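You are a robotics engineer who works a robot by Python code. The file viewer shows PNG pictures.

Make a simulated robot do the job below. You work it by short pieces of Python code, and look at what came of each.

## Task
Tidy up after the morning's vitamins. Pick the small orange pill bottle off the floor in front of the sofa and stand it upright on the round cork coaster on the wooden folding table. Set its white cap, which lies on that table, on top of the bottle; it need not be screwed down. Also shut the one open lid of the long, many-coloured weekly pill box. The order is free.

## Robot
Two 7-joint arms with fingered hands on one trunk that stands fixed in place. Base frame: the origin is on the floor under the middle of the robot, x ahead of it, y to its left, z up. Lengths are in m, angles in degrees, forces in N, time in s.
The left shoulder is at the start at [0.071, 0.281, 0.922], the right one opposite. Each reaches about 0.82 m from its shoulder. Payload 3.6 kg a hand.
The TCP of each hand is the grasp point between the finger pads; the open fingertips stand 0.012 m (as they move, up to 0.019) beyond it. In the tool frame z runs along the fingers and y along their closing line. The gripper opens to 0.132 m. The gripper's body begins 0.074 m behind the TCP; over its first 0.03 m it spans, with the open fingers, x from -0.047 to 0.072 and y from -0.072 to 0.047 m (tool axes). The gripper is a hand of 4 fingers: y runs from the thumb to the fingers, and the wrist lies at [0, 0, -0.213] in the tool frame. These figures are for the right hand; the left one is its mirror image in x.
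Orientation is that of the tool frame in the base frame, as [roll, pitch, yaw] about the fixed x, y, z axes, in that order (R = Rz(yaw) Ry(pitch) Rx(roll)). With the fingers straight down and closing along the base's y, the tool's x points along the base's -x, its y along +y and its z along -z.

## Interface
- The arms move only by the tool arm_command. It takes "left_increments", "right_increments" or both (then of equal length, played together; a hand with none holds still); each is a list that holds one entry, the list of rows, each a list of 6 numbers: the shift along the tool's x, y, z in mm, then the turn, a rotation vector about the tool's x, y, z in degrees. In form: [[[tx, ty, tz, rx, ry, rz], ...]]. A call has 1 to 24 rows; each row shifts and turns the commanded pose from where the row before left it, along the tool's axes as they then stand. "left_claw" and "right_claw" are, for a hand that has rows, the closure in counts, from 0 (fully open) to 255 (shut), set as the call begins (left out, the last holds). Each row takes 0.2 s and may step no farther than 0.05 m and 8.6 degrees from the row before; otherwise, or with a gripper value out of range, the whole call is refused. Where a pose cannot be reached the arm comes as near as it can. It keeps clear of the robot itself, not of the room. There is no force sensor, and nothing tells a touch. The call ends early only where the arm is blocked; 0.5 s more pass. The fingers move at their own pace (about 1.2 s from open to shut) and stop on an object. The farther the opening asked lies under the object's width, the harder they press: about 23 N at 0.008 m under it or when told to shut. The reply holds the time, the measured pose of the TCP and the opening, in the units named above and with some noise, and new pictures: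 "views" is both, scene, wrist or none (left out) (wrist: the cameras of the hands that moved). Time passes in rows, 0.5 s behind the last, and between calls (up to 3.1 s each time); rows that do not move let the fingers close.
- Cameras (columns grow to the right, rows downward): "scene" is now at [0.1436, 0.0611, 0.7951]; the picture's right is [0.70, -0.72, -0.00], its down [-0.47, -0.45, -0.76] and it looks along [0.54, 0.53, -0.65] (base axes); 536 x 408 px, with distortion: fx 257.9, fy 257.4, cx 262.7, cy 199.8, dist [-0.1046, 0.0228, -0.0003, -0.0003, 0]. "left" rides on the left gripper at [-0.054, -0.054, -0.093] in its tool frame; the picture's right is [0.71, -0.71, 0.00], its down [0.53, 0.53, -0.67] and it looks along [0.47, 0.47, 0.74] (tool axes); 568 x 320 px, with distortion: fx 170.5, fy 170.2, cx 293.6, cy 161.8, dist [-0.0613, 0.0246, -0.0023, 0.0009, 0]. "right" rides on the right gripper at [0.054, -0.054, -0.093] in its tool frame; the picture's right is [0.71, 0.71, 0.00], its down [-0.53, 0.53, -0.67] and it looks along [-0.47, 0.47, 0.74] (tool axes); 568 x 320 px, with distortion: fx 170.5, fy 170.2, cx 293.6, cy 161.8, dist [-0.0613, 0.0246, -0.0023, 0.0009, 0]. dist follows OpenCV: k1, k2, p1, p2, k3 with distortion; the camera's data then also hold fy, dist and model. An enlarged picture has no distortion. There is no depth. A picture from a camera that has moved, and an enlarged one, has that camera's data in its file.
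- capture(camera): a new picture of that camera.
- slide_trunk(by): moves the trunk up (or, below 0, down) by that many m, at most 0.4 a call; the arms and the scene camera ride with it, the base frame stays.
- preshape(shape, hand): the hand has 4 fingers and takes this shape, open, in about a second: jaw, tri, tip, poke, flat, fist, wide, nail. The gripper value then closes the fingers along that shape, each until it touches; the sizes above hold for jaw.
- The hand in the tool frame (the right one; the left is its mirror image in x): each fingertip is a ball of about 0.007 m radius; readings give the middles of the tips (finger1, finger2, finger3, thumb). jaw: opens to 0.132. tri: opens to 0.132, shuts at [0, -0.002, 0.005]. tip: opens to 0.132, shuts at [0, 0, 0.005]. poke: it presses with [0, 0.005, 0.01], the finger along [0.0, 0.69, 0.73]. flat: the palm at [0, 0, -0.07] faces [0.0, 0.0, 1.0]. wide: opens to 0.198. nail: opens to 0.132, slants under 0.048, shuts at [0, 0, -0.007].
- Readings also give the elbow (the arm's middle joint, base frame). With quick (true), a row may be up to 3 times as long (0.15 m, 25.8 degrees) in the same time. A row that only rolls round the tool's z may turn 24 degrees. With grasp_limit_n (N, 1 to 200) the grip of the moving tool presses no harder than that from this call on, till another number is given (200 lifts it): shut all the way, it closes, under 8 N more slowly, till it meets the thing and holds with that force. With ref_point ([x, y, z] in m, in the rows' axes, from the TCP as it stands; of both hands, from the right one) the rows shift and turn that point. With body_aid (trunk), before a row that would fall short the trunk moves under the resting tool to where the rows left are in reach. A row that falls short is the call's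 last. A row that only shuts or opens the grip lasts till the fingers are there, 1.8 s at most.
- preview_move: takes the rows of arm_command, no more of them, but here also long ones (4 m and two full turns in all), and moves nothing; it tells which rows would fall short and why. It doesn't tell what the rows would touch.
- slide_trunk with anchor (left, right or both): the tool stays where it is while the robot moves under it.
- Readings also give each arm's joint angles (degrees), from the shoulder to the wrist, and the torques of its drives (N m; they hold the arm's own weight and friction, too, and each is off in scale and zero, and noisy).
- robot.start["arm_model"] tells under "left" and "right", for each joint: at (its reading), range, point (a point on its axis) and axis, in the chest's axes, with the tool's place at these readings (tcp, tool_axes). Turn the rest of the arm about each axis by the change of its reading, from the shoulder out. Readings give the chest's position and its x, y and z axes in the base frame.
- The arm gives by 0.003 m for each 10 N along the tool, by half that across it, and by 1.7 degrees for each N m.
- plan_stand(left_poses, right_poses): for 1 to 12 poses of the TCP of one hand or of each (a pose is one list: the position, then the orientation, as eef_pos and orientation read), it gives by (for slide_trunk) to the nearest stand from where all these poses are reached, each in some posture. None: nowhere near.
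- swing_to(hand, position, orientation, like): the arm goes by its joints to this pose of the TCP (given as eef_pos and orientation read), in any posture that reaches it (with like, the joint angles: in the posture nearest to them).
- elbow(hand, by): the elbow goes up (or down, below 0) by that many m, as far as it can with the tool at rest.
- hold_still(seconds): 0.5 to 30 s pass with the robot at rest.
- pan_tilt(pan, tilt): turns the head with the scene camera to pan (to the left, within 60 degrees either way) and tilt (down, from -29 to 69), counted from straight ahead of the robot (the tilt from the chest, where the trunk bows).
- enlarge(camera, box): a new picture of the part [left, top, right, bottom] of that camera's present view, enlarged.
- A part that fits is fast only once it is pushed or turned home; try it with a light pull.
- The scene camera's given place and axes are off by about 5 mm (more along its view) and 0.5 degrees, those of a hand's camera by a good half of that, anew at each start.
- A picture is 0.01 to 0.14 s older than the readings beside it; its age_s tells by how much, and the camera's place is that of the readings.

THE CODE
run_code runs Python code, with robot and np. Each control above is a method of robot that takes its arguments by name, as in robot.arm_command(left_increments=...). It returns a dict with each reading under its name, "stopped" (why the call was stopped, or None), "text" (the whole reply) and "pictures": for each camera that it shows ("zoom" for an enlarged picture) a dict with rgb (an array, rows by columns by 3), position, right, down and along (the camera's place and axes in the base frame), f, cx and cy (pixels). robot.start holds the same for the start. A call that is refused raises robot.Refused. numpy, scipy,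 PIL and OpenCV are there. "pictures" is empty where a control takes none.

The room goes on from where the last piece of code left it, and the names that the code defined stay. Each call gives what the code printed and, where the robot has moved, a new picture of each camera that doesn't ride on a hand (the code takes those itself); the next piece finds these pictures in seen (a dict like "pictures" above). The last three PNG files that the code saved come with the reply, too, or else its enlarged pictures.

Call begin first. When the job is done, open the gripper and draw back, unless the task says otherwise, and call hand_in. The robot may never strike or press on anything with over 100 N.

Request:
begin()

```text
The code runs in /workdir/runs/start0.
t: 0.0
left_eef_pos: [0.2927, 0.3555, 0.8467]
left_orientation: [180.0, 0.0, -179.9]
left_gripper_width: 0.1318
left_shape: jaw
left_fingertips: [[-0.0734, 0.0001, 0.005], [0.0002, 0.0729, 0.0053], [0.0733, 0.0004, 0.0048], [0.0004, -0.0727, 0.0047]]
left_joint angles: [36.0, 94.4, 8.3, 137.9, 118.2, -106.6, 152.3]
left_joint torques: [5.11, 8.81, 5.1, -1.85, 0.01, 0.07, -0.05]
left_elbow: [0.1424, 0.5865, 0.9646]
right_eef_pos: [0.4183, 0.0096, 0.9329]
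right_orientation: [180.0, 0.0, -179.8]
right_gripper_width: 0.132
right_shape: jaw
right_fingertips: [[0.072, -0.0001, 0.0046], [0.0006, 0.0718, 0.0053], [-0.0713, 0.0008, 0.0052], [-0.0001, -0.0726, 0.0051]]
right_joint angles: [112.0, 24.0, -49.6, 84.3, 100.7, -115.2, -0.9]
right_joint torques: [13.56, 4.05, 5.72, -0.05, 0.03, -0.07, 0.21]
right_elbow: [0.3886, -0.2502, 1.0211]
trunk travel left (down, up): [-0.2, 0.476]
chest position: [0.0409, 0.0003, 0.9227]
chest axes: [[0.982, 0.0003, -0.1889], [-0.0004, 1.0, -0.0001], [0.1889, 0.0001, 0.982]]
head pan, tilt: [44.3, 40.5]
at 0 s; pictures: scene
```

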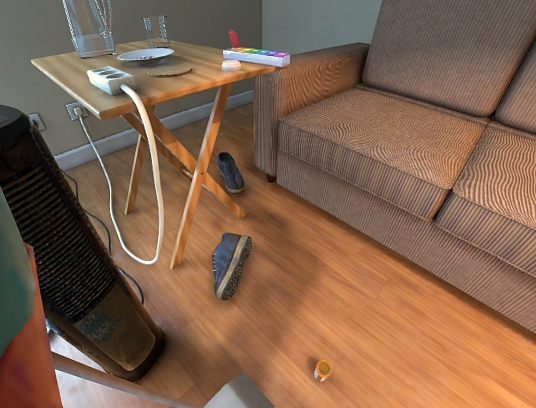

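```python
import json
s=robot.start
for k,v in s.items():
    if k not in('pictures','text'): print(k,v)
print({k:{kk:vv for kk,vv in v.items() if kk!='rgb'} for k,v in s['pictures'].items()})
r=robot.enlarge(camera='scene',box=[130,10,310,110])
r=robot.enlarge(camera='scene',box=[280,335,370,403])
```

```text
stopped None
t 0.0
left_eef_pos [0.2927, 0.3555, 0.8467]
left_orientation [180.0, 0.0, -179.9]
left_gripper_width 0.1318
left_shape jaw
left_fingertips [[-0.0734, 0.0001, 0.005], [0.0002, 0.0729, 0.0053], [0.0733, 0.0004, 0.0048], [0.0004, -0.0727, 0.0047]]
left_joint angles [36.0, 94.4, 8.3, 137.9, 118.2, -106.6, 152.3]
left_joint torques [5.11, 8.81, 5.1, -1.85, 0.01, 0.07, -0.05]
left_elbow [0.1424, 0.5865, 0.9646]
right_eef_pos [0.4183, 0.0096, 0.9329]
right_orientation [180.0, 0.0, -179.8]
right_gripper_width 0.132
right_shape jaw
right_fingertips [[0.072, -0.0001, 0.0046], [0.0006, 0.0718, 0.0053], [-0.0713, 0.0008, 0.0052], [-0.0001, -0.0726, 0.0051]]
right_joint angles [112.0, 24.0, -49.6, 84.3, 100.7, -115.2, -0.9]
right_joint torques [13.56, 4.05, 5.72, -0.05, 0.03, -0.07, 0.21]
right_elbow [0.3886, -0.2502, 1.0211]
trunk travel left (down, up) [-0.2, 0.476]
chest position [0.0409, 0.0003, 0.9227]
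chest axes [[0.982, 0.0003, -0.1889], [-0.0004, 1.0, -0.0001], [0.1889, 0.0001, 0.982]]
head pan, tilt [44.3, 40.5]
arm_model {'left': {'at': [36.02, 94.41, 8.33, 137.91, 118.17, -106.65, 152.29], 'range': [[-66.0, 170.0], [-23.0, 147.0], [-147.0, 147.0], [2.0, 144.0], [-164.0, 164.0], [-115.0, 115.0], [-172.0, 172.0]], 'point': [[0.0189, 0.2145, 0.0014], [0.0307, 0.2814, 0.0051], [0.0429, 0.3736, 0.0161], [0.0921, 0.5835, 0.0614], [0.1455, 0.5208, 0.112], [0.2207, 0.3547, 0.1836], [0.2311, 0.3547, 0.1295]], 'axis': [[0.0003, -0.9553, -0.2956], [0.8082, -0.1738, 0.5626], [-0.13, -0.9845, -0.1175], [0.6854, -0.0036, -0.7282], [-0.3838, 0.848, -0.3654], [-0.8691, -0.4655, -0.1674], [-0.189, -0.0002, 0.982]], 'slides': [False, False, False, False, False, False, False], 'tcp': [0.261, 0.3548, -0.0255], 'tool_axes': [[-0.982, -0.0006, -0.189], [-0.0006, 1.0, 0.0001], [0.189, 0.0002, -0.982]]}, 'right': {'at': [111.96, 24.0, -49.57, 84.29, 100.7, -115.2, -0.94], 'range': [[-66.0, 170.0], [-23.0, 147.0], [-147.0, 147.0], [2.0, 144.0], [-164.0, 164.0], [-115.0, 115.0], [-172.0, 172.0]], 'point': [[0.0189, -0.2146, 0.0013], [0.0375, -0.2745, 0.0277], [0.1237, -0.2748, 0.0643], [0.3201, -0.2491, 0.1608], [0.3411, -0.1685, 0.2098], [0.328, 0.0088, 0.2921], [0.3384, 0.0087, 0.2381]], 'axis': [[-0.0003, -0.9554, 0.2955], [0.3748, -0.274, -0.8857], [0.9205, -0.0036, 0.3907], [-0.3568, -0.4152, 0.8369], [-0.0668, 0.9049, 0.4204], [0.9818, -0.0154, 0.1891], [0.1891, -0.0004, -0.982]], 'slides': [False, False, False, False, False, False, False], 'tcp': [0.3682, 0.0087, 0.0831], 'tool_axes': [[-0.982, -0.0011, -0.1891], [-0.001, 1.0, -0.0006], [0.1891, -0.0004, -0.982]]}}
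{'scene': {'position': array([0.1436, 0.0611, 0.7951]), 'right': array([ 6.982e-01, -7.159e-01, -6.000e-04]), 'down': array([-0.4653, -0.4532, -0.7603]), 'along': array([ 0.544 ,  0.5312, -0.6495]), 'f': 257.9, 'cx': 262.7, 'cy': 199.8, 'fy': 257.4, 'dist': array([-0.1046,  0.0228, -0.0003, -0.0003,  0.    ]), 'model': 'radial', 'age_s': 0.041}, 'right': {'position': array([ 0.3654, -0.0451,  1.0262]), 'right': array([-7.076e-01,  7.066e-01,  5.000e-04]), 'down': array([0.5259, 0.5261, 0.6682]), 'along': array([ 0.4719,  0.4731, -0.7439]), 'f': 170.5, 'cx': 293.6, 'cy': 161.8, 'fy': 170.2, 'dist': array([-0.0613,  0.0246, -0.0023,  0.0009,  0.    ]), 'model': 'radial', 'age_s': 0.037}, 'left': {'position': array([0.3455, 0.3015, 0.9394]), 'right': array([-7.058e-01, -7.085e-01, -1.000e-04]), 'down': array([-0.5264,  0.5242,  0.6694]), 'along': array([-0.4743,  0.4725, -0.7429]), 'f': 170.5, 'cx': 293.6, 'cy': 161.8, 'fy': 170.2, 'dist': array([-0.0613,  0.0246, -0.0023,  0.0009,  0.    ]), 'model': 'radial', 'age_s': 0.031}}
at 0 s; pictures: 002_zoom.png, 003_zoom.png
```

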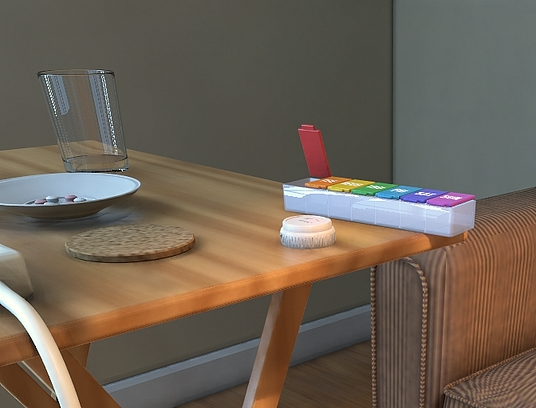

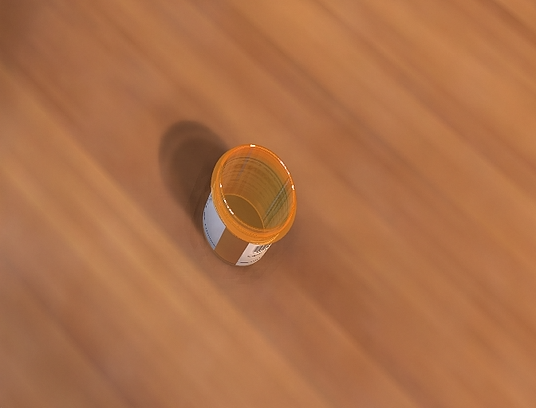

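```python
import cv2, numpy as np
from PIL import Image
from scipy.spatial.transform import Rotation as Rot
np.set_printoptions(precision=4,suppress=True)
def ray(p,u,v):
    K=np.array([[p['f'],0,p['cx']],[0,p.get('fy',p['f']),p['cy']],[0,0,1.]])
    d=p.get('dist',None)
    if d is not None and np.any(d):
        xy=cv2.undistortPointsIter(np.array([[[u,v]]],float),K,np.array(d,float),None,None,(cv2.TERM_CRITERIA_COUNT|cv2.TERM_CRITERIA_EPS,100,1e-9))[0,0]
    else: xy=[(u-K[0,2])/K[0,0],(v-K[1,2])/K[1,1]]
    r=xy[0]*np.array(p['right'])+xy[1]*np.array(p['down'])+np.array(p['along'])
    return np.array(p['position'],float),r/np.linalg.norm(r)
def atz(p,u,v,z):
    o,r=ray(p,u,v); return o+r*(z-o[2])/r[2]
def proj(p,X):
    X=np.atleast_2d(np.array(X,float))-p['position']
    C=np.stack([X@p['right'],X@p['down'],X@p['along']],1)
    K=np.array([[p['f'],0,p['cx']],[0,p.get('fy',p['f']),p['cy']],[0,0,1.]])
    d=p.get('dist',None)
    if d is None: d=np.zeros(5)
    return cv2.projectPoints(C,np.zeros(3),np.zeros(3),K,np.array(d,float))[0][:,0]
def tri(obs):
    A=np.zeros((3,3));b=np.zeros(3);rs=[]
    for p,u,v in obs:
        o,r=ray(p,u,v);M=np.eye(3)-np.outer(r,r);A+=M;b+=M@o;rs.append((o,M))
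    X=np.linalg.solve(A,b)
    return X,[float(np.linalg.norm(M@(X-o))) for o,M in rs]
def save(p,name,s=1):
    im=Image.fromarray(np.asarray(p['rgb']).astype(np.uint8))
    if s!=1: im=im.resize((int(im.width*s),int(im.height*s)),Image.LANCZOS)
    im.save(name)
def cap(c): return robot.capture(camera=c)['pictures'][c]
def zoom(c,box): return robot.enlarge(camera=c,box=[int(b) for b in box])['pictures']['zoom']
S0=robot.start['pictures']['scene']
print('bottle',atz(S0,321,376,0),atz(S0,323,367,0.06))
L0=cap('left');R0=cap('right')
save(L0,'l.png',2);save(R0,'r.png',2);save(S0,'s.png',2)
for z in (0.6,0.65,0.7): print(z,atz(S0,170,71,z),atz(S0,231,68,z),atz(S0,287,66,z),atz(S0,101,112,z),atz(S0,31,60,z))
```

```text
bottle [0.3916 0.0824 0.    ] [0.3937 0.0895 0.06  ]
0.6 [0.5475 0.8568 0.6   ] [0.6932 0.7358 0.6   ] [0.8354 0.6271 0.6   ] [0.2733 0.6668 0.6   ] [0.2748 1.6117 0.6   ]
0.65 [0.444  0.6529 0.65  ] [0.5523 0.5629 0.65  ] [0.6581 0.482  0.65  ] [0.2401 0.5116 0.65  ] [0.2412 1.2143 0.65  ]
0.7 [0.3405 0.4489 0.7   ] [0.4115 0.39   0.7   ] [0.4808 0.337  0.7   ] [0.2068 0.3564 0.7   ] [0.2076 0.8169 0.7   ]
at 0 s; pictures: l.png, r.png, s.png
```

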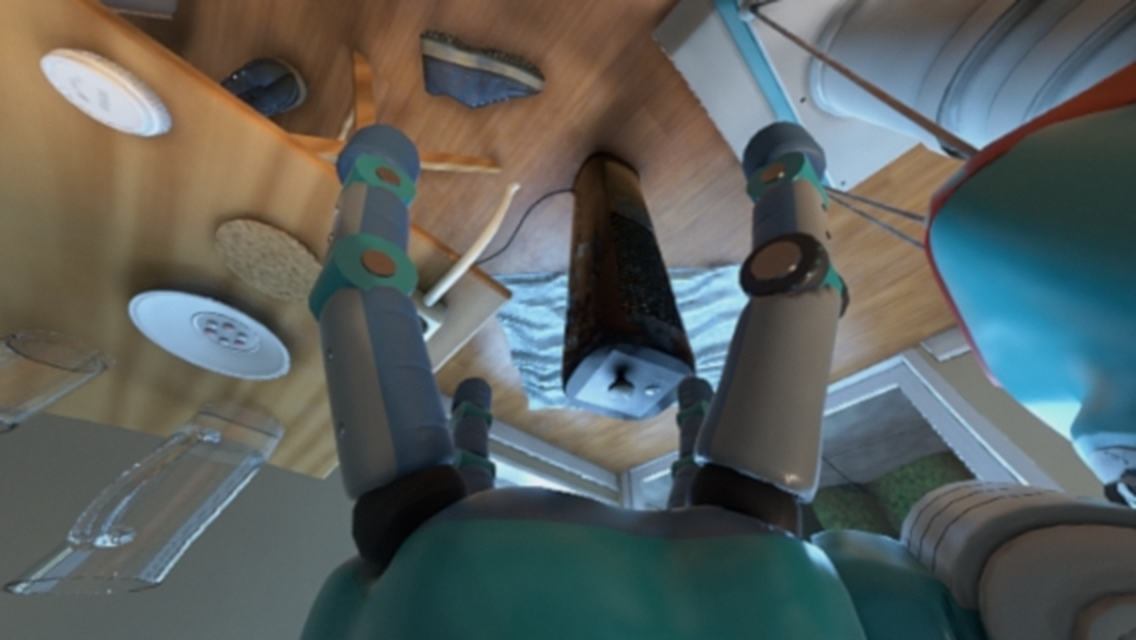

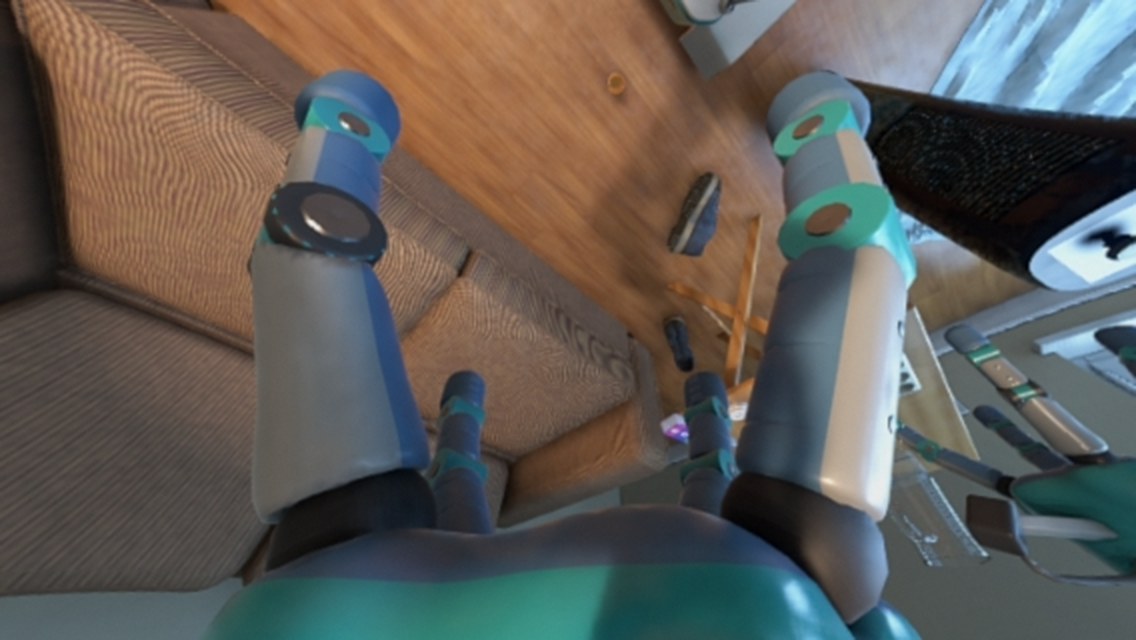

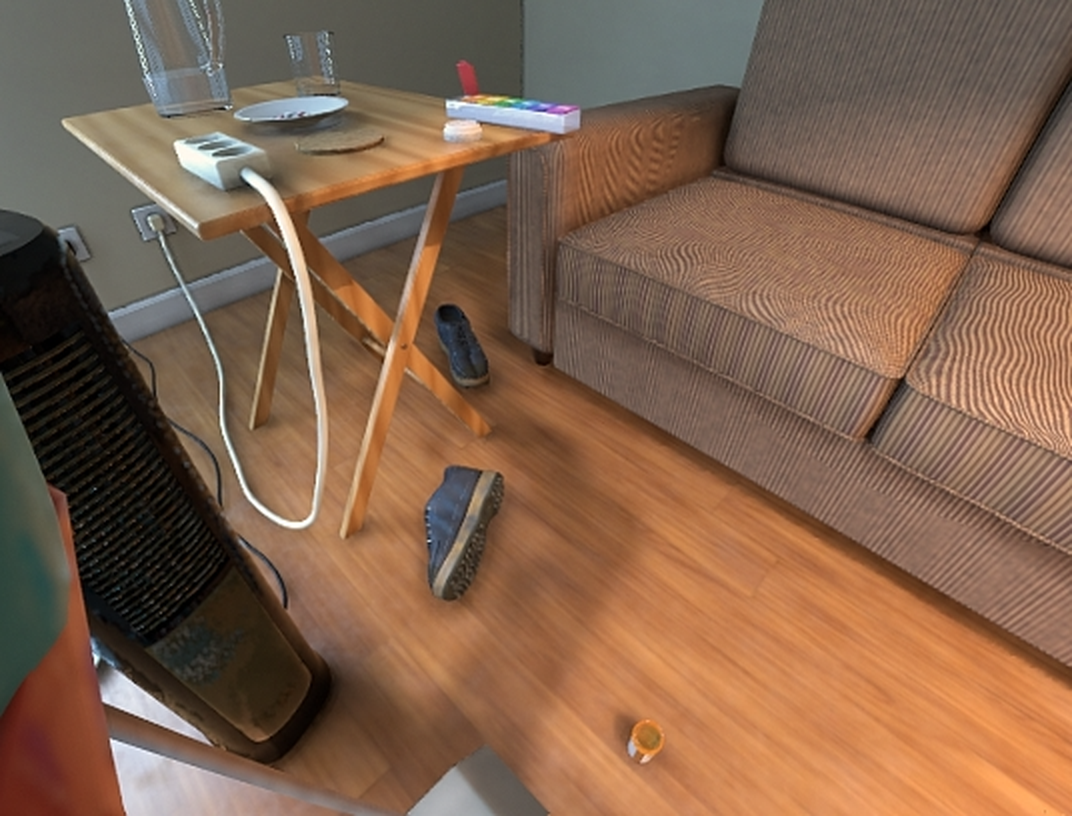

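```python
print('cap',tri([(L0,52.5,45),(S0,231,62.5)]))
print('coaster',tri([(L0,137,131),(S0,170,70)]))
print('corner',tri([(L0,255.5,147.5),(S0,100,112)]))
print('bottle',tri([(R0,308,41),(S0,323.5,367)]))
print('plate',tri([(L0,110,166),(S0,146,58)]))
print(robot.plan_stand(right_poses=[[0.392,0.085,0.04,180,0,180]])['text'])
print(robot.plan_stand(left_poses=[[0.392,0.085,0.04,180,0,180]])['text'])
print(robot.plan_stand(left_poses=[[0.42,0.6,0.72,180,0,180],[0.53,0.53,0.72,180,0,180],[0.63,0.66,0.72,180,0,180]])['text'])
print(robot.plan_stand(right_poses=[[0.42,0.6,0.72,180,0,180]])['text'])
```

```text
cap (array([0.5498, 0.5593, 0.663 ]), [0.0005175986338758882, 0.000517598633875929])
coaster (array([0.4434, 0.6496, 0.6527]), [0.0005134169449666932, 0.0005134169449667056])
corner (array([0.2429, 0.5191, 0.6461]), [0.0030460644493940066, 0.003046064449394022])
bottle (array([0.3909, 0.0815, 0.0643]), [0.007249653886415973, 0.007249653886416002])
plate (array([0.4618, 0.805 , 0.6575]), [0.0029718387804511396, 0.0029718387804511704])
by: None
by: -0.2
by: None
by: None
at 0 s; pictures: scene
```

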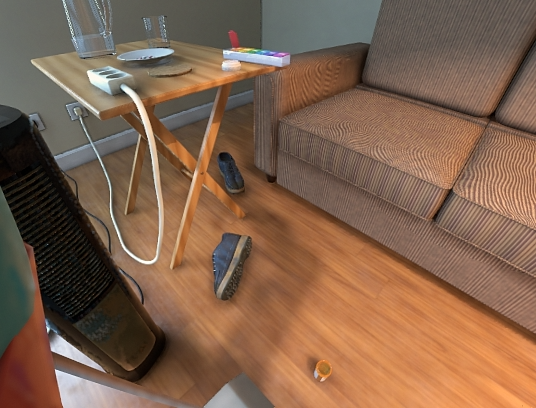

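```python
for p in ([0.44,0.65,0.72],[0.55,0.56,0.66],[0.63,0.66,0.72],[0.65,0.7,0.72],[0.392,0.085,0.04]):
    print(p,[ (y,robot.plan_stand(left_poses=[p+[180,0,y]])['by']) for y in (0,90,180,-90)])
p=[0.392,0.085,0.04]
print(p,[ (y,robot.plan_stand(right_poses=[p+[180,0,y]])['by']) for y in (0,90,180,-90)])
z=zoom('scene',[205,20,305,95])
```

```text
[0.44, 0.65, 0.72] [(0, -0.1), (90, -0.1), (180, -0.1), (-90, -0.1)]
[0.55, 0.56, 0.66] [(0, -0.1), (90, -0.1), (180, -0.1), (-90, -0.1)]
[0.63, 0.66, 0.72] [(0, None), (90, None), (180, None), (-90, None)]
[0.65, 0.7, 0.72] [(0, None), (90, None), (180, None), (-90, None)]
[0.392, 0.085, 0.04] [(0, -0.2), (90, -0.2), (180, -0.2), (-90, -0.2)]
[0.392, 0.085, 0.04] [(0, None), (90, None), (180, None), (-90, None)]
at 0 s; pictures: scene, 035_zoom.png
```

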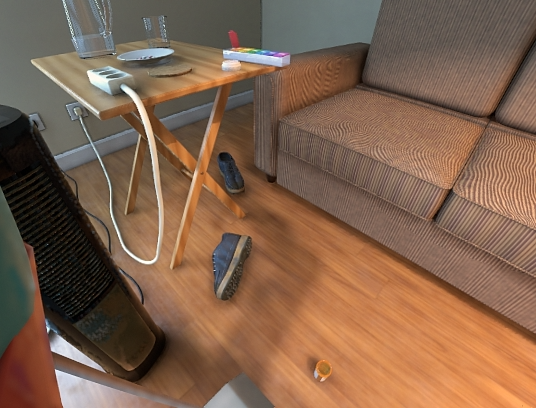

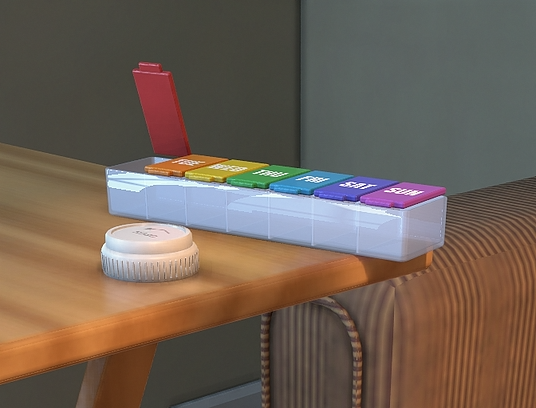

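```python
Z0=z
Z0b=zoom('scene',[130,35,220,103])
def st(r):
    for k in ('t','stopped','left_eef_pos','left_orientation','left_gripper_width','left_joint angles','left_elbow','right_eef_pos','right_orientation','right_elbow','chest position','trunk travel left (down, up)'):
        if k in r: print(' ',k,r[k])
r=robot.slide_trunk(by=0.25);st(r);print(r['chest axes'])
r=robot.pan_tilt(pan=50,tilt=35)
S1=r['pictures']['scene'];print(S1['position'])
save(S1,'s.png',2)
```

```text
t 3.5
  stopped None
  left_eef_pos [0.2929, 0.3546, 1.0964]
  left_orientation [-179.8, -0.2, -179.9]
  left_gripper_width 0.1318
  left_joint angles [51.1, 94.9, -23.0, 133.2, 114.0, -100.9, 147.5]
  left_elbow [0.1198, 0.5783, 1.2419]
  right_eef_pos [0.419, 0.0082, 1.1807]
  right_orientation [-180.0, 0.2, -180.0]
  right_elbow [0.3488, -0.2446, 1.2709]
  chest position [0.0055, 0.0004, 1.1742]
  trunk travel left (down, up) [-0.45, 0.226]
[[0.9998, 0.0003, -0.0213], [-0.0003, 1.0, 0.0001], [0.0213, -0.0001, 0.9998]]
[0.1349 0.0698 1.064 ]
at 5 s; pictures: scene, s.png
```

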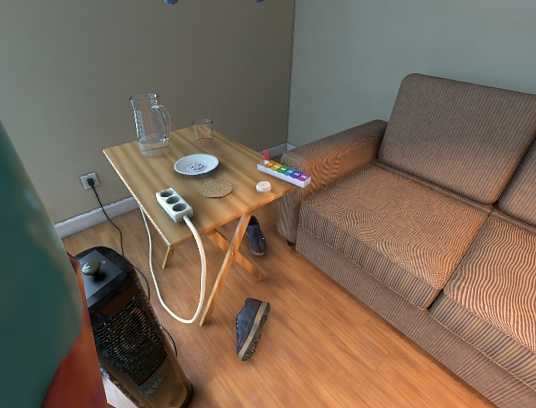

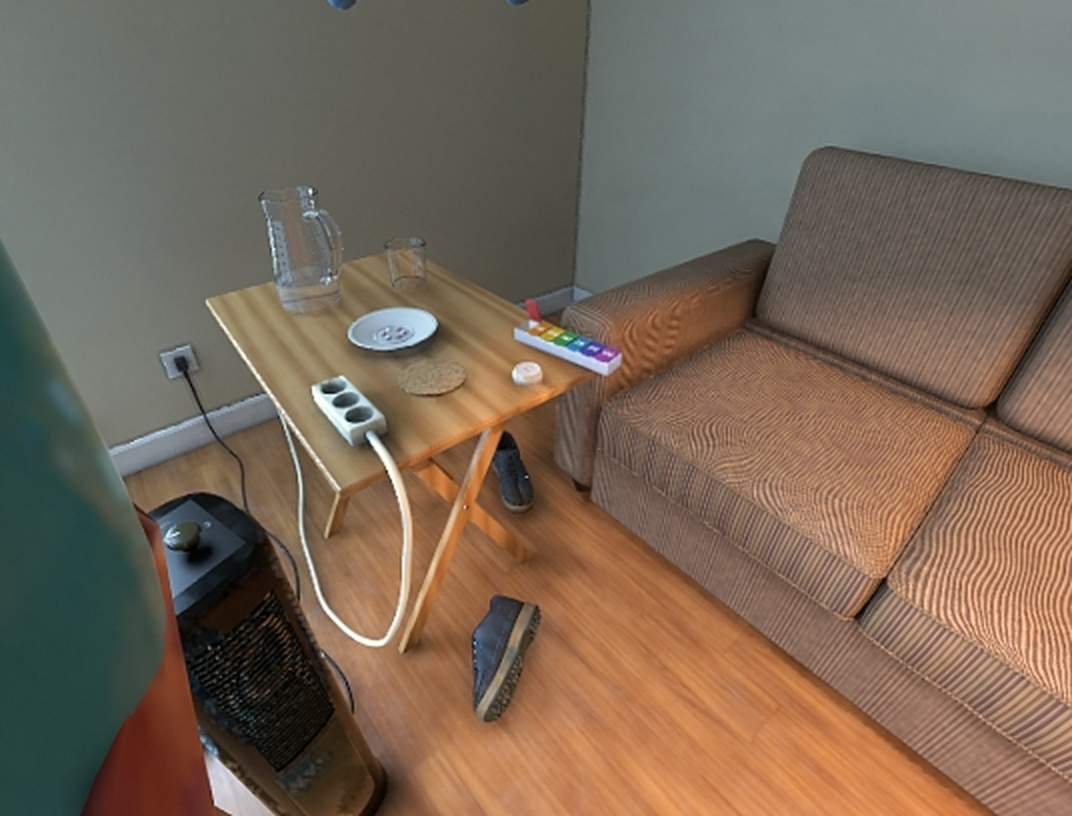

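```python
Z1=zoom('scene',[240,140,320,200])
Z1b=zoom('scene',[165,145,255,213])
save(Z1,'a.png',2);save(Z1b,'b.png',2);save(Z0,'c.png',2)
```

```text
at 5 s; pictures: a.png, b.png, c.png
```

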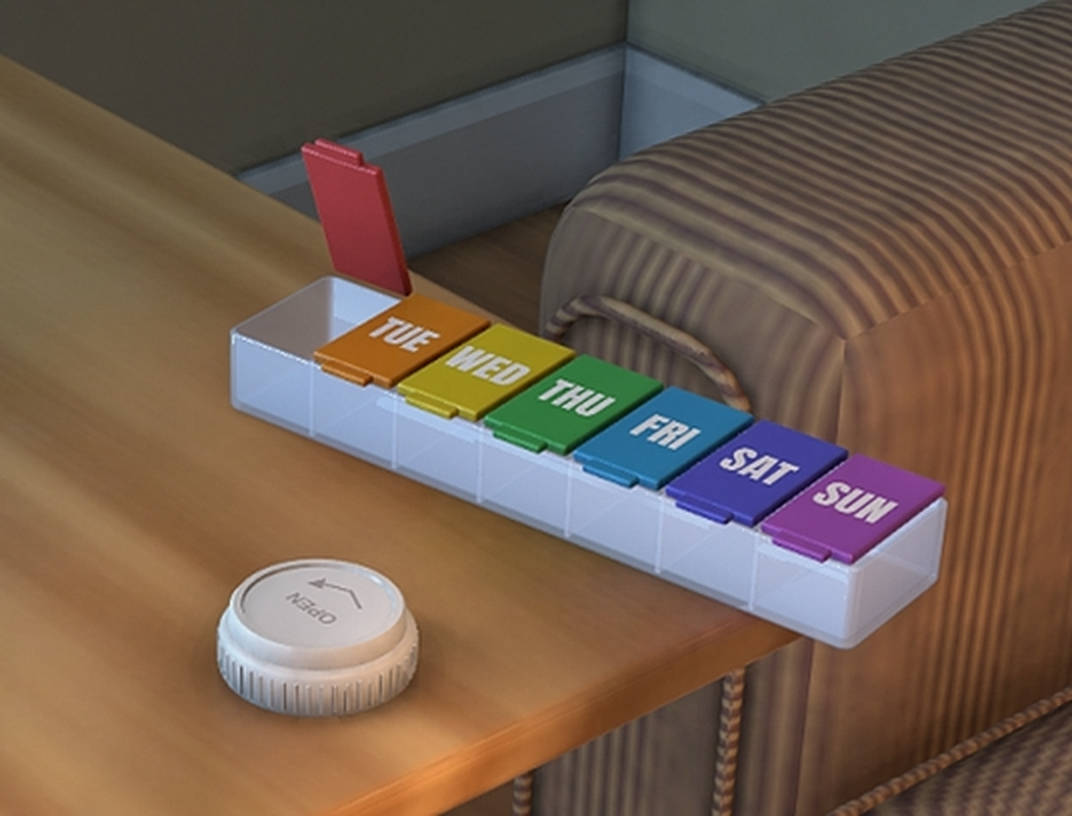

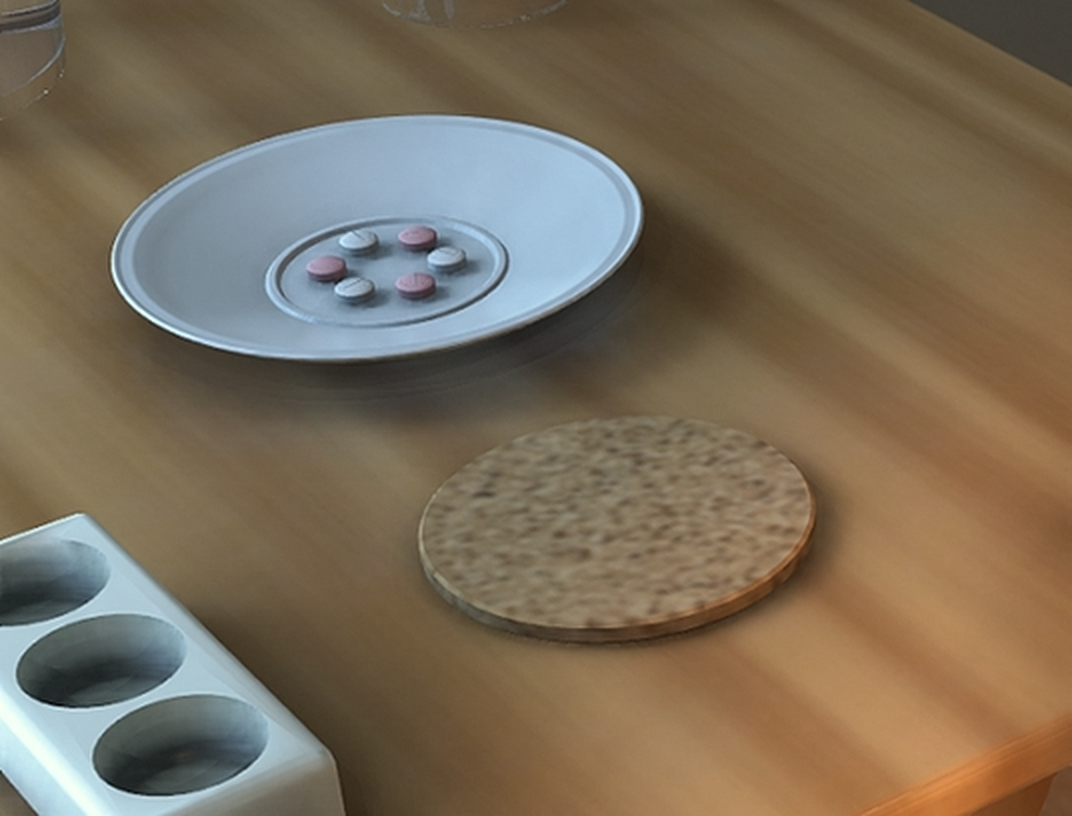

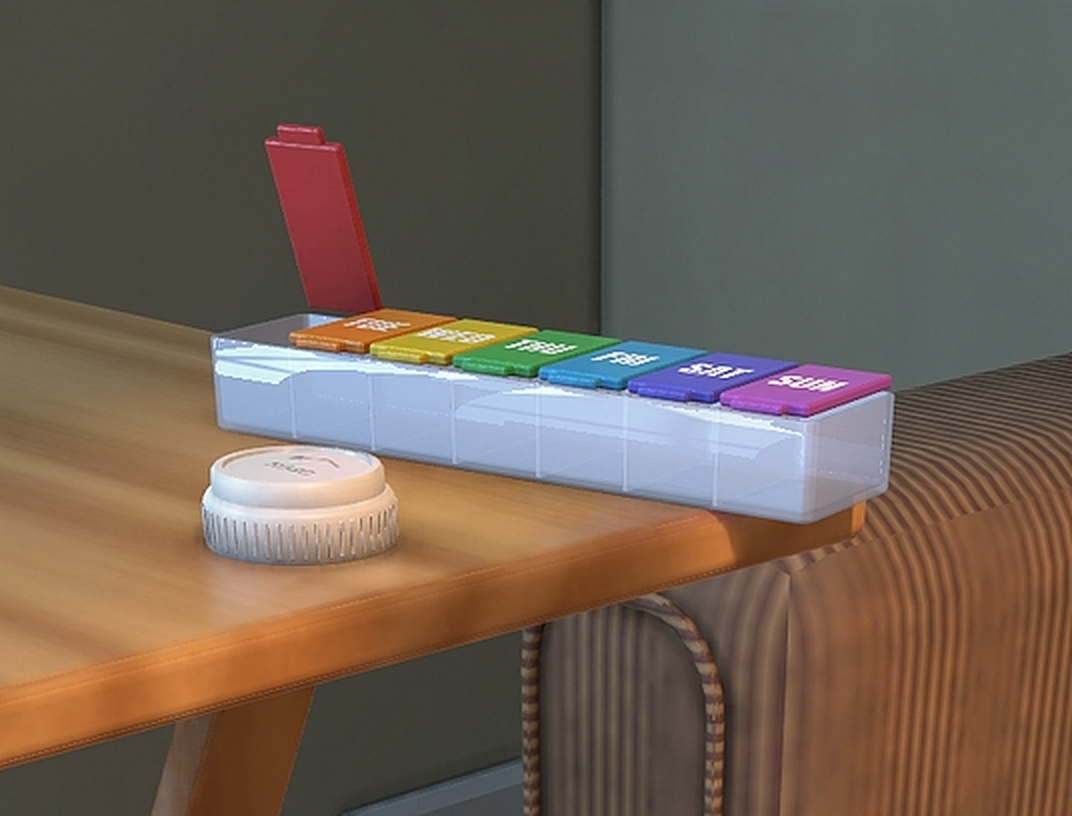

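```python
pts={'lidTL':((303,148),(266,143)),'lidTR':((381,168),(344,146)),'lidBR':((411,293),(383,309)),'tab':((340,146),(300,126)),
'boxFLtop':((231,331),(211,336)),'boxFLbot':((233,405),(218,427)),'boxBLtop':((331,277),(303,313)),'boxFRtop':((851,568),(806,420)),'boxFRbot':((845,649),(808,523)),'boxBRtop':((947,500),(893,394)),
'sunBR':((944,486),(891,375)),'tueFL':((315,352),(290,335)),'captop':((319,604),(297,463))}
P={}
for k,(a,b) in pts.items():
    X,e=tri([(Z1,a[0]/2,a[1]/2),(Z0,b[0]/2,b[1]/2)]);P[k]=X;print(k,X,round(e[0],4))
def circ(p,uv,z):
    Q=np.array([atz(p,u,v,z)[:2] for u,v in uv])
    A=np.c_[2*Q,np.ones(len(Q))];s=np.linalg.lstsq(A,(Q**2).sum(1),rcond=None)[0]
    c=s[:2];r=np.sqrt(s[2]+c@c);return c,r,np.linalg.norm(Q-c,axis=1)-r
print(circ(Z1b,np.array([(419,538),(640,416),(815,510),(600,629),(470,605),(760,585),(500,442),(770,446)])/2,0.654))
print(circ(Z1,np.array([(231,603),(320,559),(406,604),(318,650)])/2,P['captop'][2]))
print(circ(Z1,np.array([(218,668),(250,702),(318,716),(385,704),(417,668)])/2,P['boxFLbot'][2]))
```

```text
lidTL [0.6417 0.6748 0.7093] 0.001
lidTR [0.6483 0.6523 0.7098] 0.0014
lidBR [0.6585 0.652  0.6728] 0.0013
tab [0.643  0.6622 0.7138] 0.001
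boxFLtop [0.6142 0.6698 0.6698] 0.0011
boxFLbot [0.6146 0.6704 0.6485] 0.0008
boxBLtop [0.6521 0.6767 0.6699] 0.0006
boxFRtop [0.6488 0.4932 0.669 ] 0.0008
boxFRbot [0.6502 0.493  0.6471] 0.0013
boxBRtop [0.6894 0.5006 0.6681] 0.0009
sunBR [0.688  0.5006 0.6723] 0.0011
tueFL [0.6198 0.6441 0.6723] 0.001
captop [0.5536 0.564  0.6639] 0.0009
(array([0.4422, 0.6531]), np.float64(0.050099077100039656), array([-0.0009, -0.0002,  0.    ,  0.0003, -0.0003,  0.0005,  0.0013,
       -0.0008]))
(array([0.5529, 0.5648]), np.float64(0.01930621831757039), array([ 0.0001, -0.0001,  0.0001, -0.0001]))
(array([0.553, 0.565]), np.float64(0.022503501657471767), array([ 0.0001, -0.    , -0.0002,  0.0003, -0.0002]))
at 5 s; pictures: none, as the robot has not moved
```

```python
print('sofa',atz(S0,272,180,0),atz(S0,530,338,0.03))
print('heater base',atz(S0,163,340,0),atz(S0,135,380,0))
print('heater top',tri([(L0,310,190),(S1,91,268)]))
print('shoe',atz(S0,223,297,0),atz(S0,245,240,0))
print('base corner',atz(S0,243,373,0.1),tri([(L0,327,19),(S0,243,373)]))
print('jug',tri([(S0,95,53),(S1,154,150)]), 'glass',tri([(S0,158,44),(S1,204,141)]))
r=robot.pan_tilt(pan=0,tilt=60);save(r['pictures']['scene'],'a.png',1.5);Sa=r['pictures']['scene']
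r=robot.pan_tilt(pan=-50,tilt=45);save(r['pictures']['scene'],'b.png',1.5);Sb=r['pictures']['scene']
```

```text
sofa [0.9576 0.7879 0.    ] [ 0.8864 -0.3393  0.03  ]
heater base [0.1403 0.4738 0.    ] [0.0265 0.4322 0.    ]
heater top (array([0.0824, 0.5096, 0.6838]), [0.007914995694068732, 0.007914995694068578])
shoe [0.3596 0.4572 0.    ] [0.5812 0.5882 0.    ]
base corner [0.237  0.2183 0.1   ] (array([0.2397, 0.2225, 0.0808]), [0.00018810975368981997, 0.00018810975368988475])
jug (array([0.3967, 1.0391, 0.6597]), [0.0007916976269291014, 0.0007916976269290339]) glass (array([0.5863, 0.9828, 0.6617]), [0.0003598645310019996, 0.0003598645310019609])
at 8 s; pictures: scene, a.png, b.png
```

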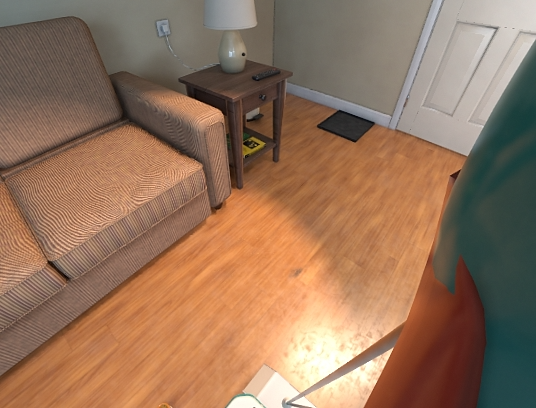

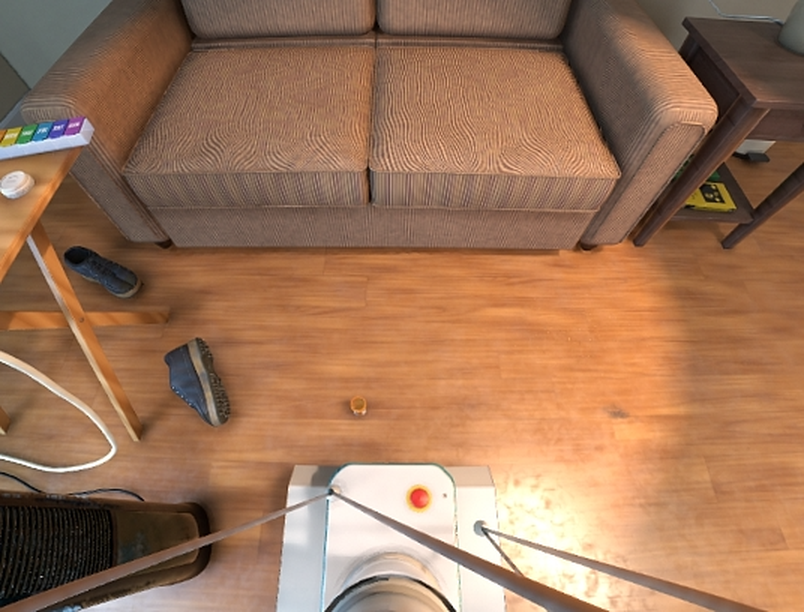

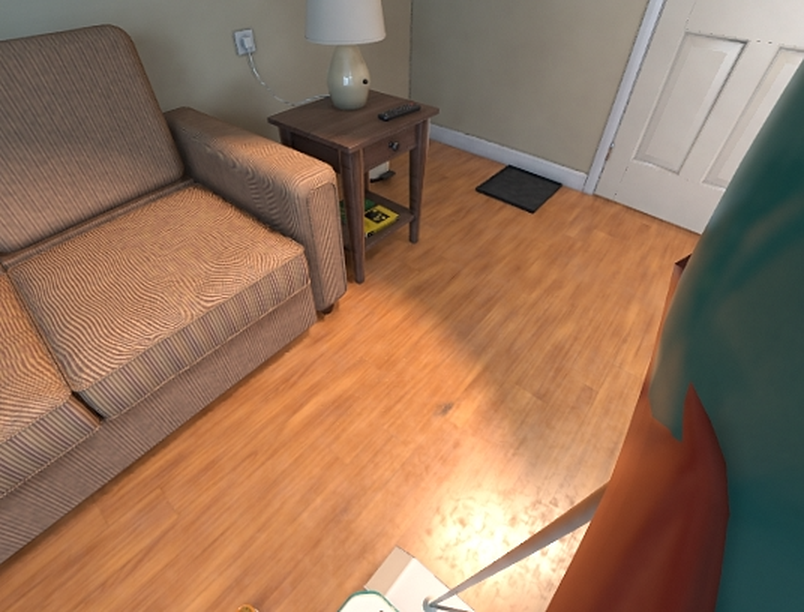

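```python
print('bottle',tri([(Sa,359/1.5,402/1.5),(S0,323.5,367),(R0,308,41)]))
LAST=dict(r)
def upd(r):
    global LAST
    LAST.update({k:v for k,v in r.items() if k!='pictures'}); return r
def pose(h):
    return np.array(LAST[h+'_eef_pos'],float),Rot.from_euler('xyz',LAST[h+'_orientation'],degrees=True)
def Rd(yaw,tilt=0,tdir=0):
    # fingers down with given yaw; then fingers lean by tilt toward horizontal direction tdir
    R=Rot.from_euler('xyz',[180,0,yaw],degrees=True)
    a=np.radians(tdir);ax=np.array([np.sin(a),-np.cos(a),0])
    return Rot.from_rotvec(ax*np.radians(tilt))*R
def rows_to(p0,R0_,p1,R1,step=0.03,astep=7):
    p1=np.array(p1,float);rv=(R0_.inv()*R1).as_rotvec()
    n=int(max(1,np.ceil(np.linalg.norm(p1-p0)/step),np.ceil(np.degrees(np.linalg.norm(rv))/astep)))
    rows=[];R=R0_
    for i in range(n):
        d=R.inv().apply((p1-p0)/n)*1000
        rows.append([float(x) for x in list(d)+list(np.degrees(rv/n))]);R=R*Rot.from_rotvec(rv/n)
    return rows
def brief(h):
    print(h,'t',LAST['t'],'pos',LAST[h+'_eef_pos'],'ori',LAST[h+'_orientation'],'w',LAST[h+'_gripper_width'],'elb',LAST[h+'_elbow'],'q',LAST[h+'_joint angles'],'stop',LAST['stopped'])
def move(h,p=None,R=None,step=0.03,astep=7,claw=None,quiet=False,**kw):
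    p0,R0_=pose(h)
    if p is None:p=p0
    if R is None:R=R0_
    rows=rows_to(p0,R0_,p,R,step,astep)
    for i in range(0,len(rows),24):
        a={h+'_increments':[rows[i:i+24]],**kw}
        if claw is not None:a[h+'_claw']=int(claw)
        r=upd(robot.arm_command(**a))
        if r['stopped']: print(r['text']);break
    if not quiet: brief(h)
    return r
def prev(h,wps):
    p0,R0_=pose(h);rows=[]
    for p,R in wps:
        rows+=rows_to(p0,R0_,p,R,0.1,25);p0,R0_=np.array(p,float),R
    r=robot.preview_move(**{h+'_increments':[rows]});print(r['text']);return r
def eul(R): return [float(x) for x in R.as_euler('xyz',degrees=True)]
print(Rd(180,30,45).apply([0,0,1]))
r=prev('right',[([0.38,-0.33,1.1],Rd(180))]);print(r.keys())
r=prev('left',[([0.42,0.2,0.85],Rd(180))])
```

```text
bottle (array([0.3921, 0.0825, 0.0769]), [0.007867016190610835, 0.006331814987804231, 0.010161382466064824])
[ 0.3536  0.3536 -0.866 ]
every row is in reach
right fingertips at the last pose, as now bent (base frame): [[0.307, -0.329, 1.095], [0.379, -0.257, 1.096], [0.451, -0.329, 1.096], [0.379, -0.402, 1.095]]
dict_keys(['stopped', 'text', 'every row is in reach', 'right fingertips at the last pose, as now bent (base frame)', 'pictures'])
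every row is in reach
left fingertips at the last pose, as now bent (base frame): [[0.493, 0.201, 0.846], [0.42, 0.274, 0.846], [0.347, 0.202, 0.845], [0.419, 0.128, 0.845]]
at 8 s; pictures: scene
```

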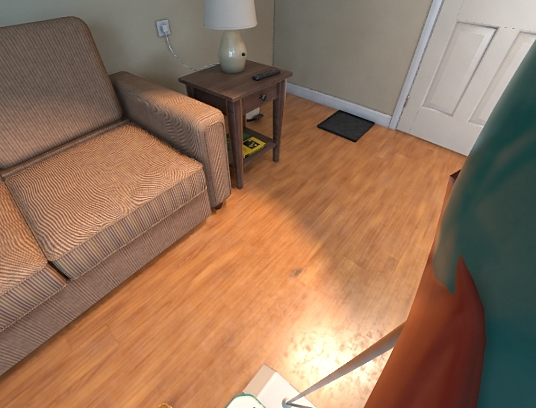

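```python
move('right',[0.36,-0.36,1.05],Rd(180),step=0.04)
move('left',[0.42,0.18,0.85],Rd(180),step=0.04)
r=upd(robot.pan_tilt(pan=15,tilt=55))
```

```text
right t 10.9 pos [0.3572, -0.3597, 1.0501] ori [179.9, 0.1, -179.9] w 0.132 elb [0.1486, -0.5647, 1.2588] q [75.0, 92.4, -61.7, 124.4, 104.9, -89.3, -39.9] stop None
left t 13.2 pos [0.4185, 0.1794, 0.8466] ori [179.9, 0.0, -180.0] w 0.1318 elb [0.28, 0.4322, 1.0549] q [53.9, 42.7, -59.1, 105.7, 66.6, -93.4, 157.5] stop None
at 15 s; pictures: scene
```

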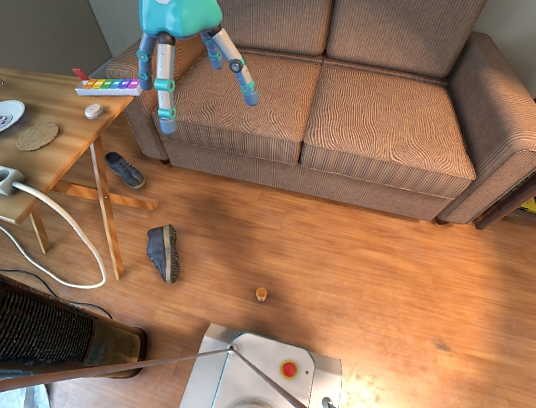

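```python
move('left',[0.40,0.12,0.76],Rd(180),step=0.04)
r=upd(robot.slide_trunk(by=-0.25));brief('left');brief('right');print(r['chest position'],r['chest axes'])
r=upd(robot.slide_trunk(by=-0.1));brief('left');brief('right');print(r['chest position'],r['chest axes'],r['trunk travel left (down, up)'])
```

```text
left t 16.1 pos [0.4009, 0.1194, 0.7616] ori [180.0, 0.1, -180.0] w 0.1318 elb [0.2775, 0.3812, 1.0097] q [50.4, 30.7, -67.1, 96.3, 56.6, -86.7, 160.9] stop None
left t 19.8 pos [0.4001, 0.1204, 0.514] ori [179.9, -0.1, -179.9] w 0.1318 elb [0.2344, 0.345, 0.6601] q [36.8, 19.2, -39.7, 104.4, 32.5, -108.7, 146.0] stop None
right t 19.8 pos [0.359, -0.3591, 0.8009] ori [179.9, 0.1, -179.9] w 0.132 elb [0.1669, -0.5766, 0.9849] q [58.8, 96.4, -31.5, 130.7, 106.3, -94.1, -36.3] stop None
[0.0397, -0.0001, 0.9233] [[0.9821, 0.0, -0.1881], [0.0, 1.0, 0.0001], [0.1881, -0.0001, 0.9821]]
left t 21.5 pos [0.4001, 0.1211, 0.4146] ori [179.8, 0.2, -179.8] w 0.1318 elb [0.217, 0.319, 0.5289] q [35.8, 14.1, -32.6, 110.2, 21.9, -115.1, 139.6] stop None
right t 21.5 pos [0.3578, -0.3589, 0.7004] ori [179.8, 0.2, -179.9] w 0.132 elb [0.1652, -0.5782, 0.8973] q [46.1, 103.5, -11.0, 135.0, 109.9, -91.1, -35.8] stop None
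[0.0655, -0.0002, 0.824] [[0.9491, 0.0001, -0.3149], [0.0, 1.0, 0.0003], [0.3149, -0.0003, 0.9491]] [-0.1, 0.576]
at 22 s; pictures: scene
```

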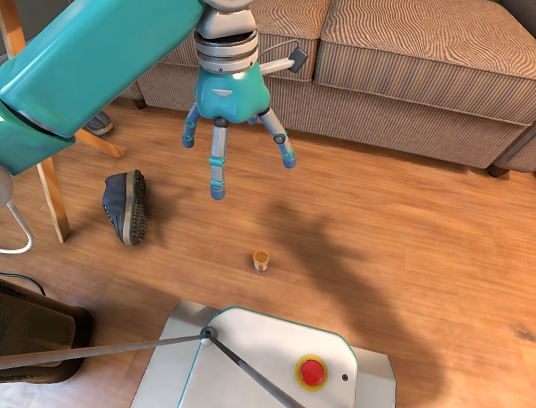

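```python
move('left',[0.40,0.11,0.32],Rd(180),step=0.03)
r=upd(robot.slide_trunk(by=-0.1));brief('left');brief('right');print(r['chest position'],r['chest axes'],r['trunk travel left (down, up)'])
S2=cap('scene');L2=cap('left')
u,v=proj(S2,[0.392,0.083,0.035])[0];ZB1=zoom('scene',[u-45,v-34,u+45,v+34])
u,v=proj(L2,[0.392,0.083,0.035])[0];print(u,v);ZB2=zoom('left',[u-48,max(0,v-27),u+48,max(0,v-27)+54])
save(ZB1,'a.png',2);save(ZB2,'b.png',2);save(L2,'l.png',2)
```

```text
left t 23.5 pos [0.4012, 0.1086, 0.3195] ori [-179.8, -0.1, 179.7] w 0.1318 elb [0.1978, 0.3123, 0.5214] q [32.9, 12.7, -36.7, 94.8, 17.8, -97.8, 136.4] stop None
left t 25.3 pos [0.3998, 0.1105, 0.2205] ori [-180.0, -0.2, 179.8] w 0.1318 elb [0.2032, 0.3211, 0.4101] q [37.4, 14.5, -35.8, 102.0, 15.1, -100.8, 138.1] stop None
right t 25.3 pos [0.3586, -0.359, 0.6012] ori [179.9, 0.0, 180.0] w 0.132 elb [0.1445, -0.5424, 0.8893] q [61.2, 128.2, -24.1, 141.1, 120.6, -72.5, -44.6] stop None
[0.1003, -0.0001, 0.7229] [[0.881, 0.0, -0.4732], [0.0, 1.0, 0.0], [0.4732, 0.0, 0.881]] [0.0, 0.676]
309.85934274051664 66.94256187132657
at 25 s; pictures: scene, a.png, b.png, l.png
```

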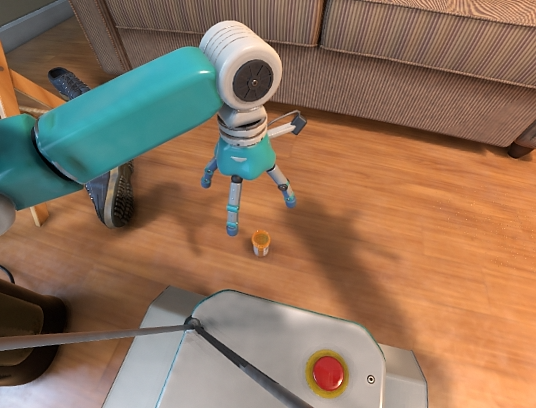

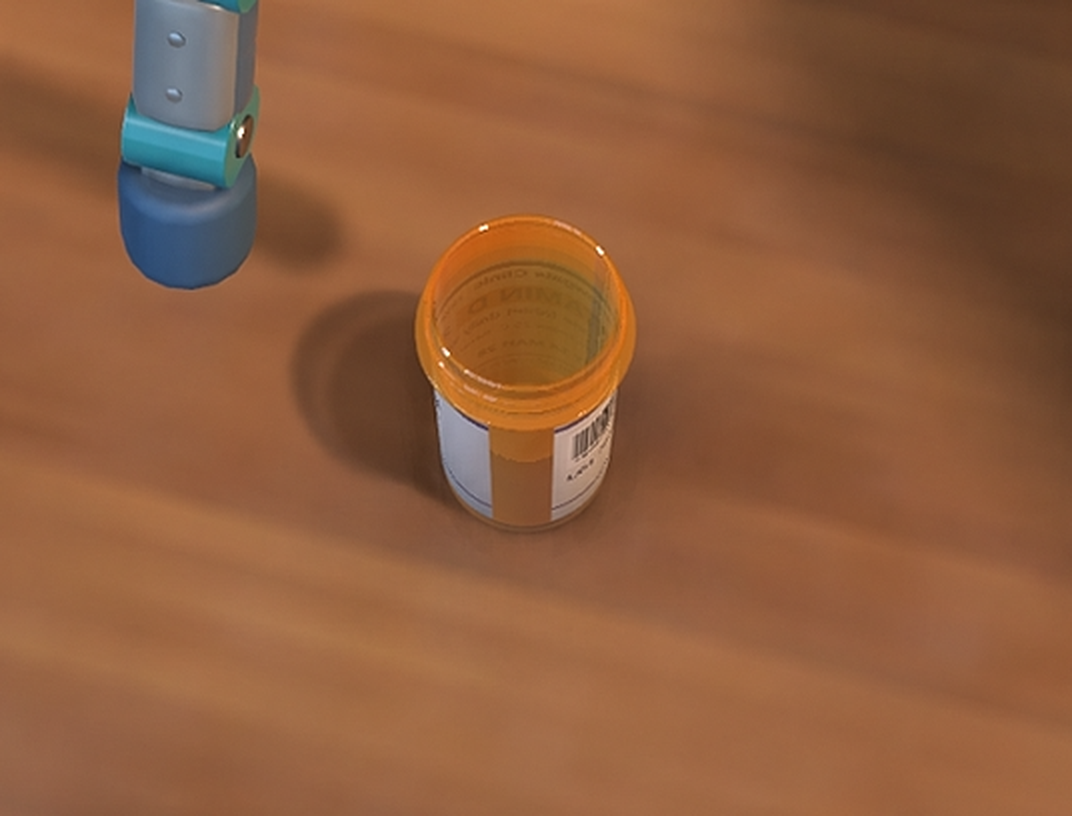

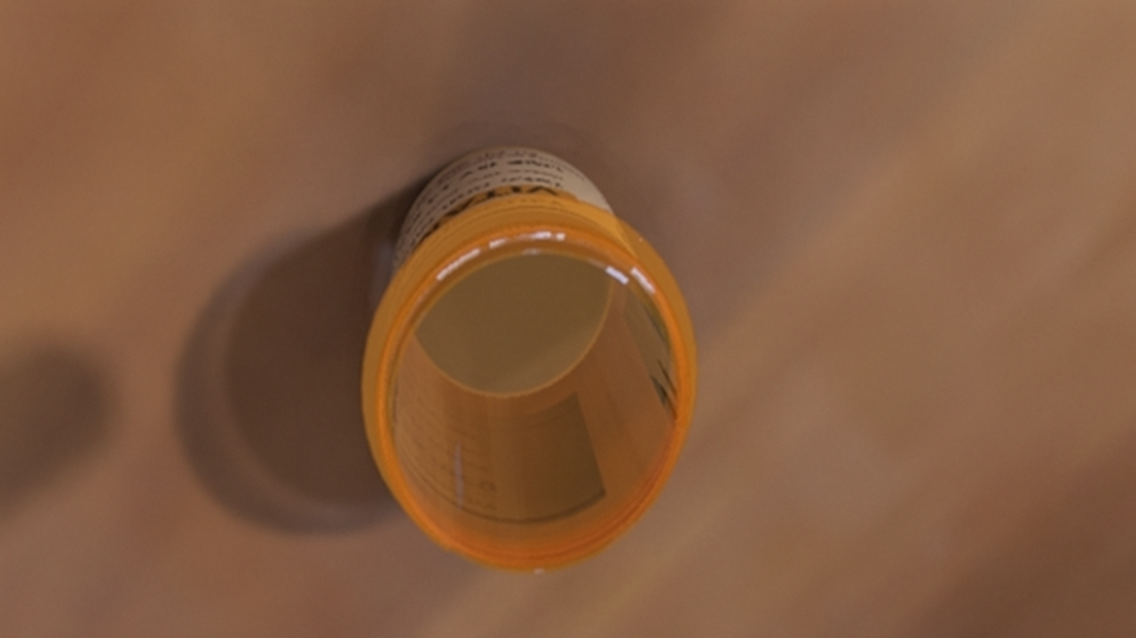

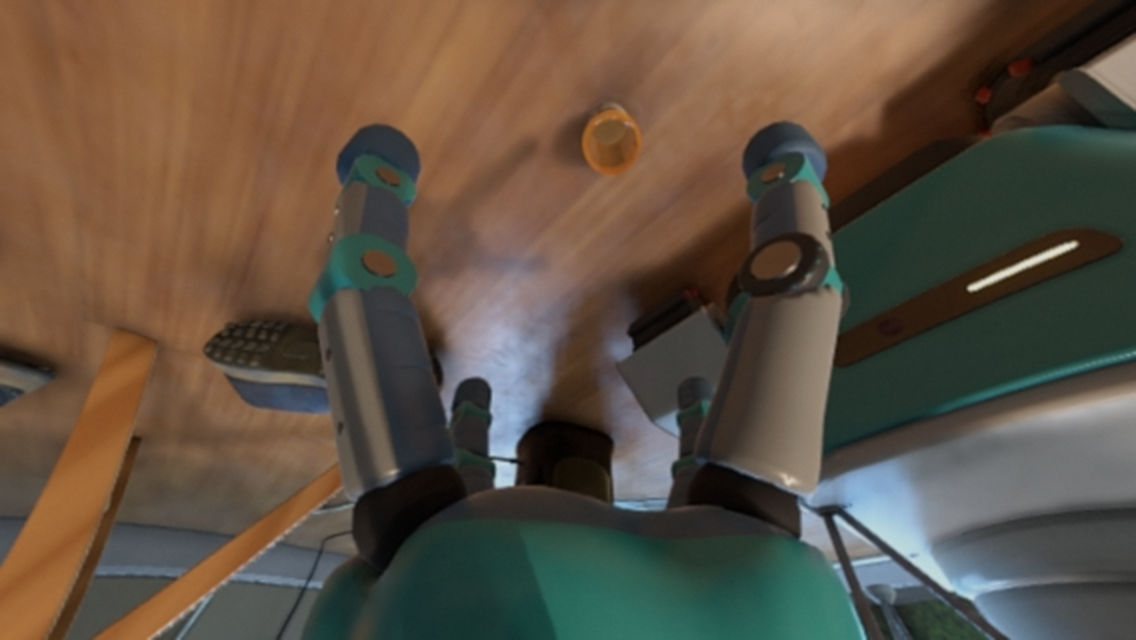

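```python
print(tri([(ZB1,526/2,305/2),(ZB2,535/2,403/2)]))
rimS=np.array([(526,214),(427,305),(626,305),(526,396),(455,243),(597,241)])/2
rimL=np.array([(535,231),(381,410),(690,385),(537,571),(430,285),(650,290),(430,525),(650,505)])/2
for z in (0.055,0.06,0.065,0.07): print(z,circ(ZB1,rimS,z)[:2],circ(ZB2,rimL,z)[:2])
print('base',circ(ZB1,np.array([(441,470),(470,512),(526,531),(580,514),(611,470)])/2,0.001),circ(ZB2,np.array([(397,240),(440,173),(515,146),(575,170),(608,207)])/2,0.001))
print('flange',[ (z,circ(ZB1,np.array([(415,335),(440,395),(526,431),(610,395),(636,335)])/2,z)[:2]) for z in (0.05,0.055)])
```

```text
(array([0.3973, 0.0874, 0.0675]), [0.00041142034035503725, 0.0004114203403550156])
0.055 (array([0.4036, 0.0887]), np.float64(0.018795419923276234)) (array([0.3938, 0.09  ]), np.float64(0.018776254533730167))
0.06 (array([0.4012, 0.088 ]), np.float64(0.018613152468623762)) (array([0.395 , 0.0894]), np.float64(0.018412373631917493))
0.065 (array([0.3988, 0.0873]), np.float64(0.018430885013975922)) (array([0.3961, 0.0887]), np.float64(0.018048492730093634))
0.07 (array([0.3964, 0.0867]), np.float64(0.01824861755932981)) (array([0.3973, 0.0881]), np.float64(0.017684611828280652))
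base (array([0.3985, 0.0877]), np.float64(0.017727923409255754), array([ 0., -0., -0.,  0., -0.])) (array([0.3964, 0.0889]), np.float64(0.01663535035421817), array([-0.    ,  0.    ,  0.0001, -0.0002,  0.0001]))
flange [(0.05, (array([0.4009, 0.0882]), np.float64(0.02089995763538319))), (0.055, (array([0.3985, 0.0876]), np.float64(0.02069922811526456)))]
at 25 s; pictures: none, as the robot has not moved
```

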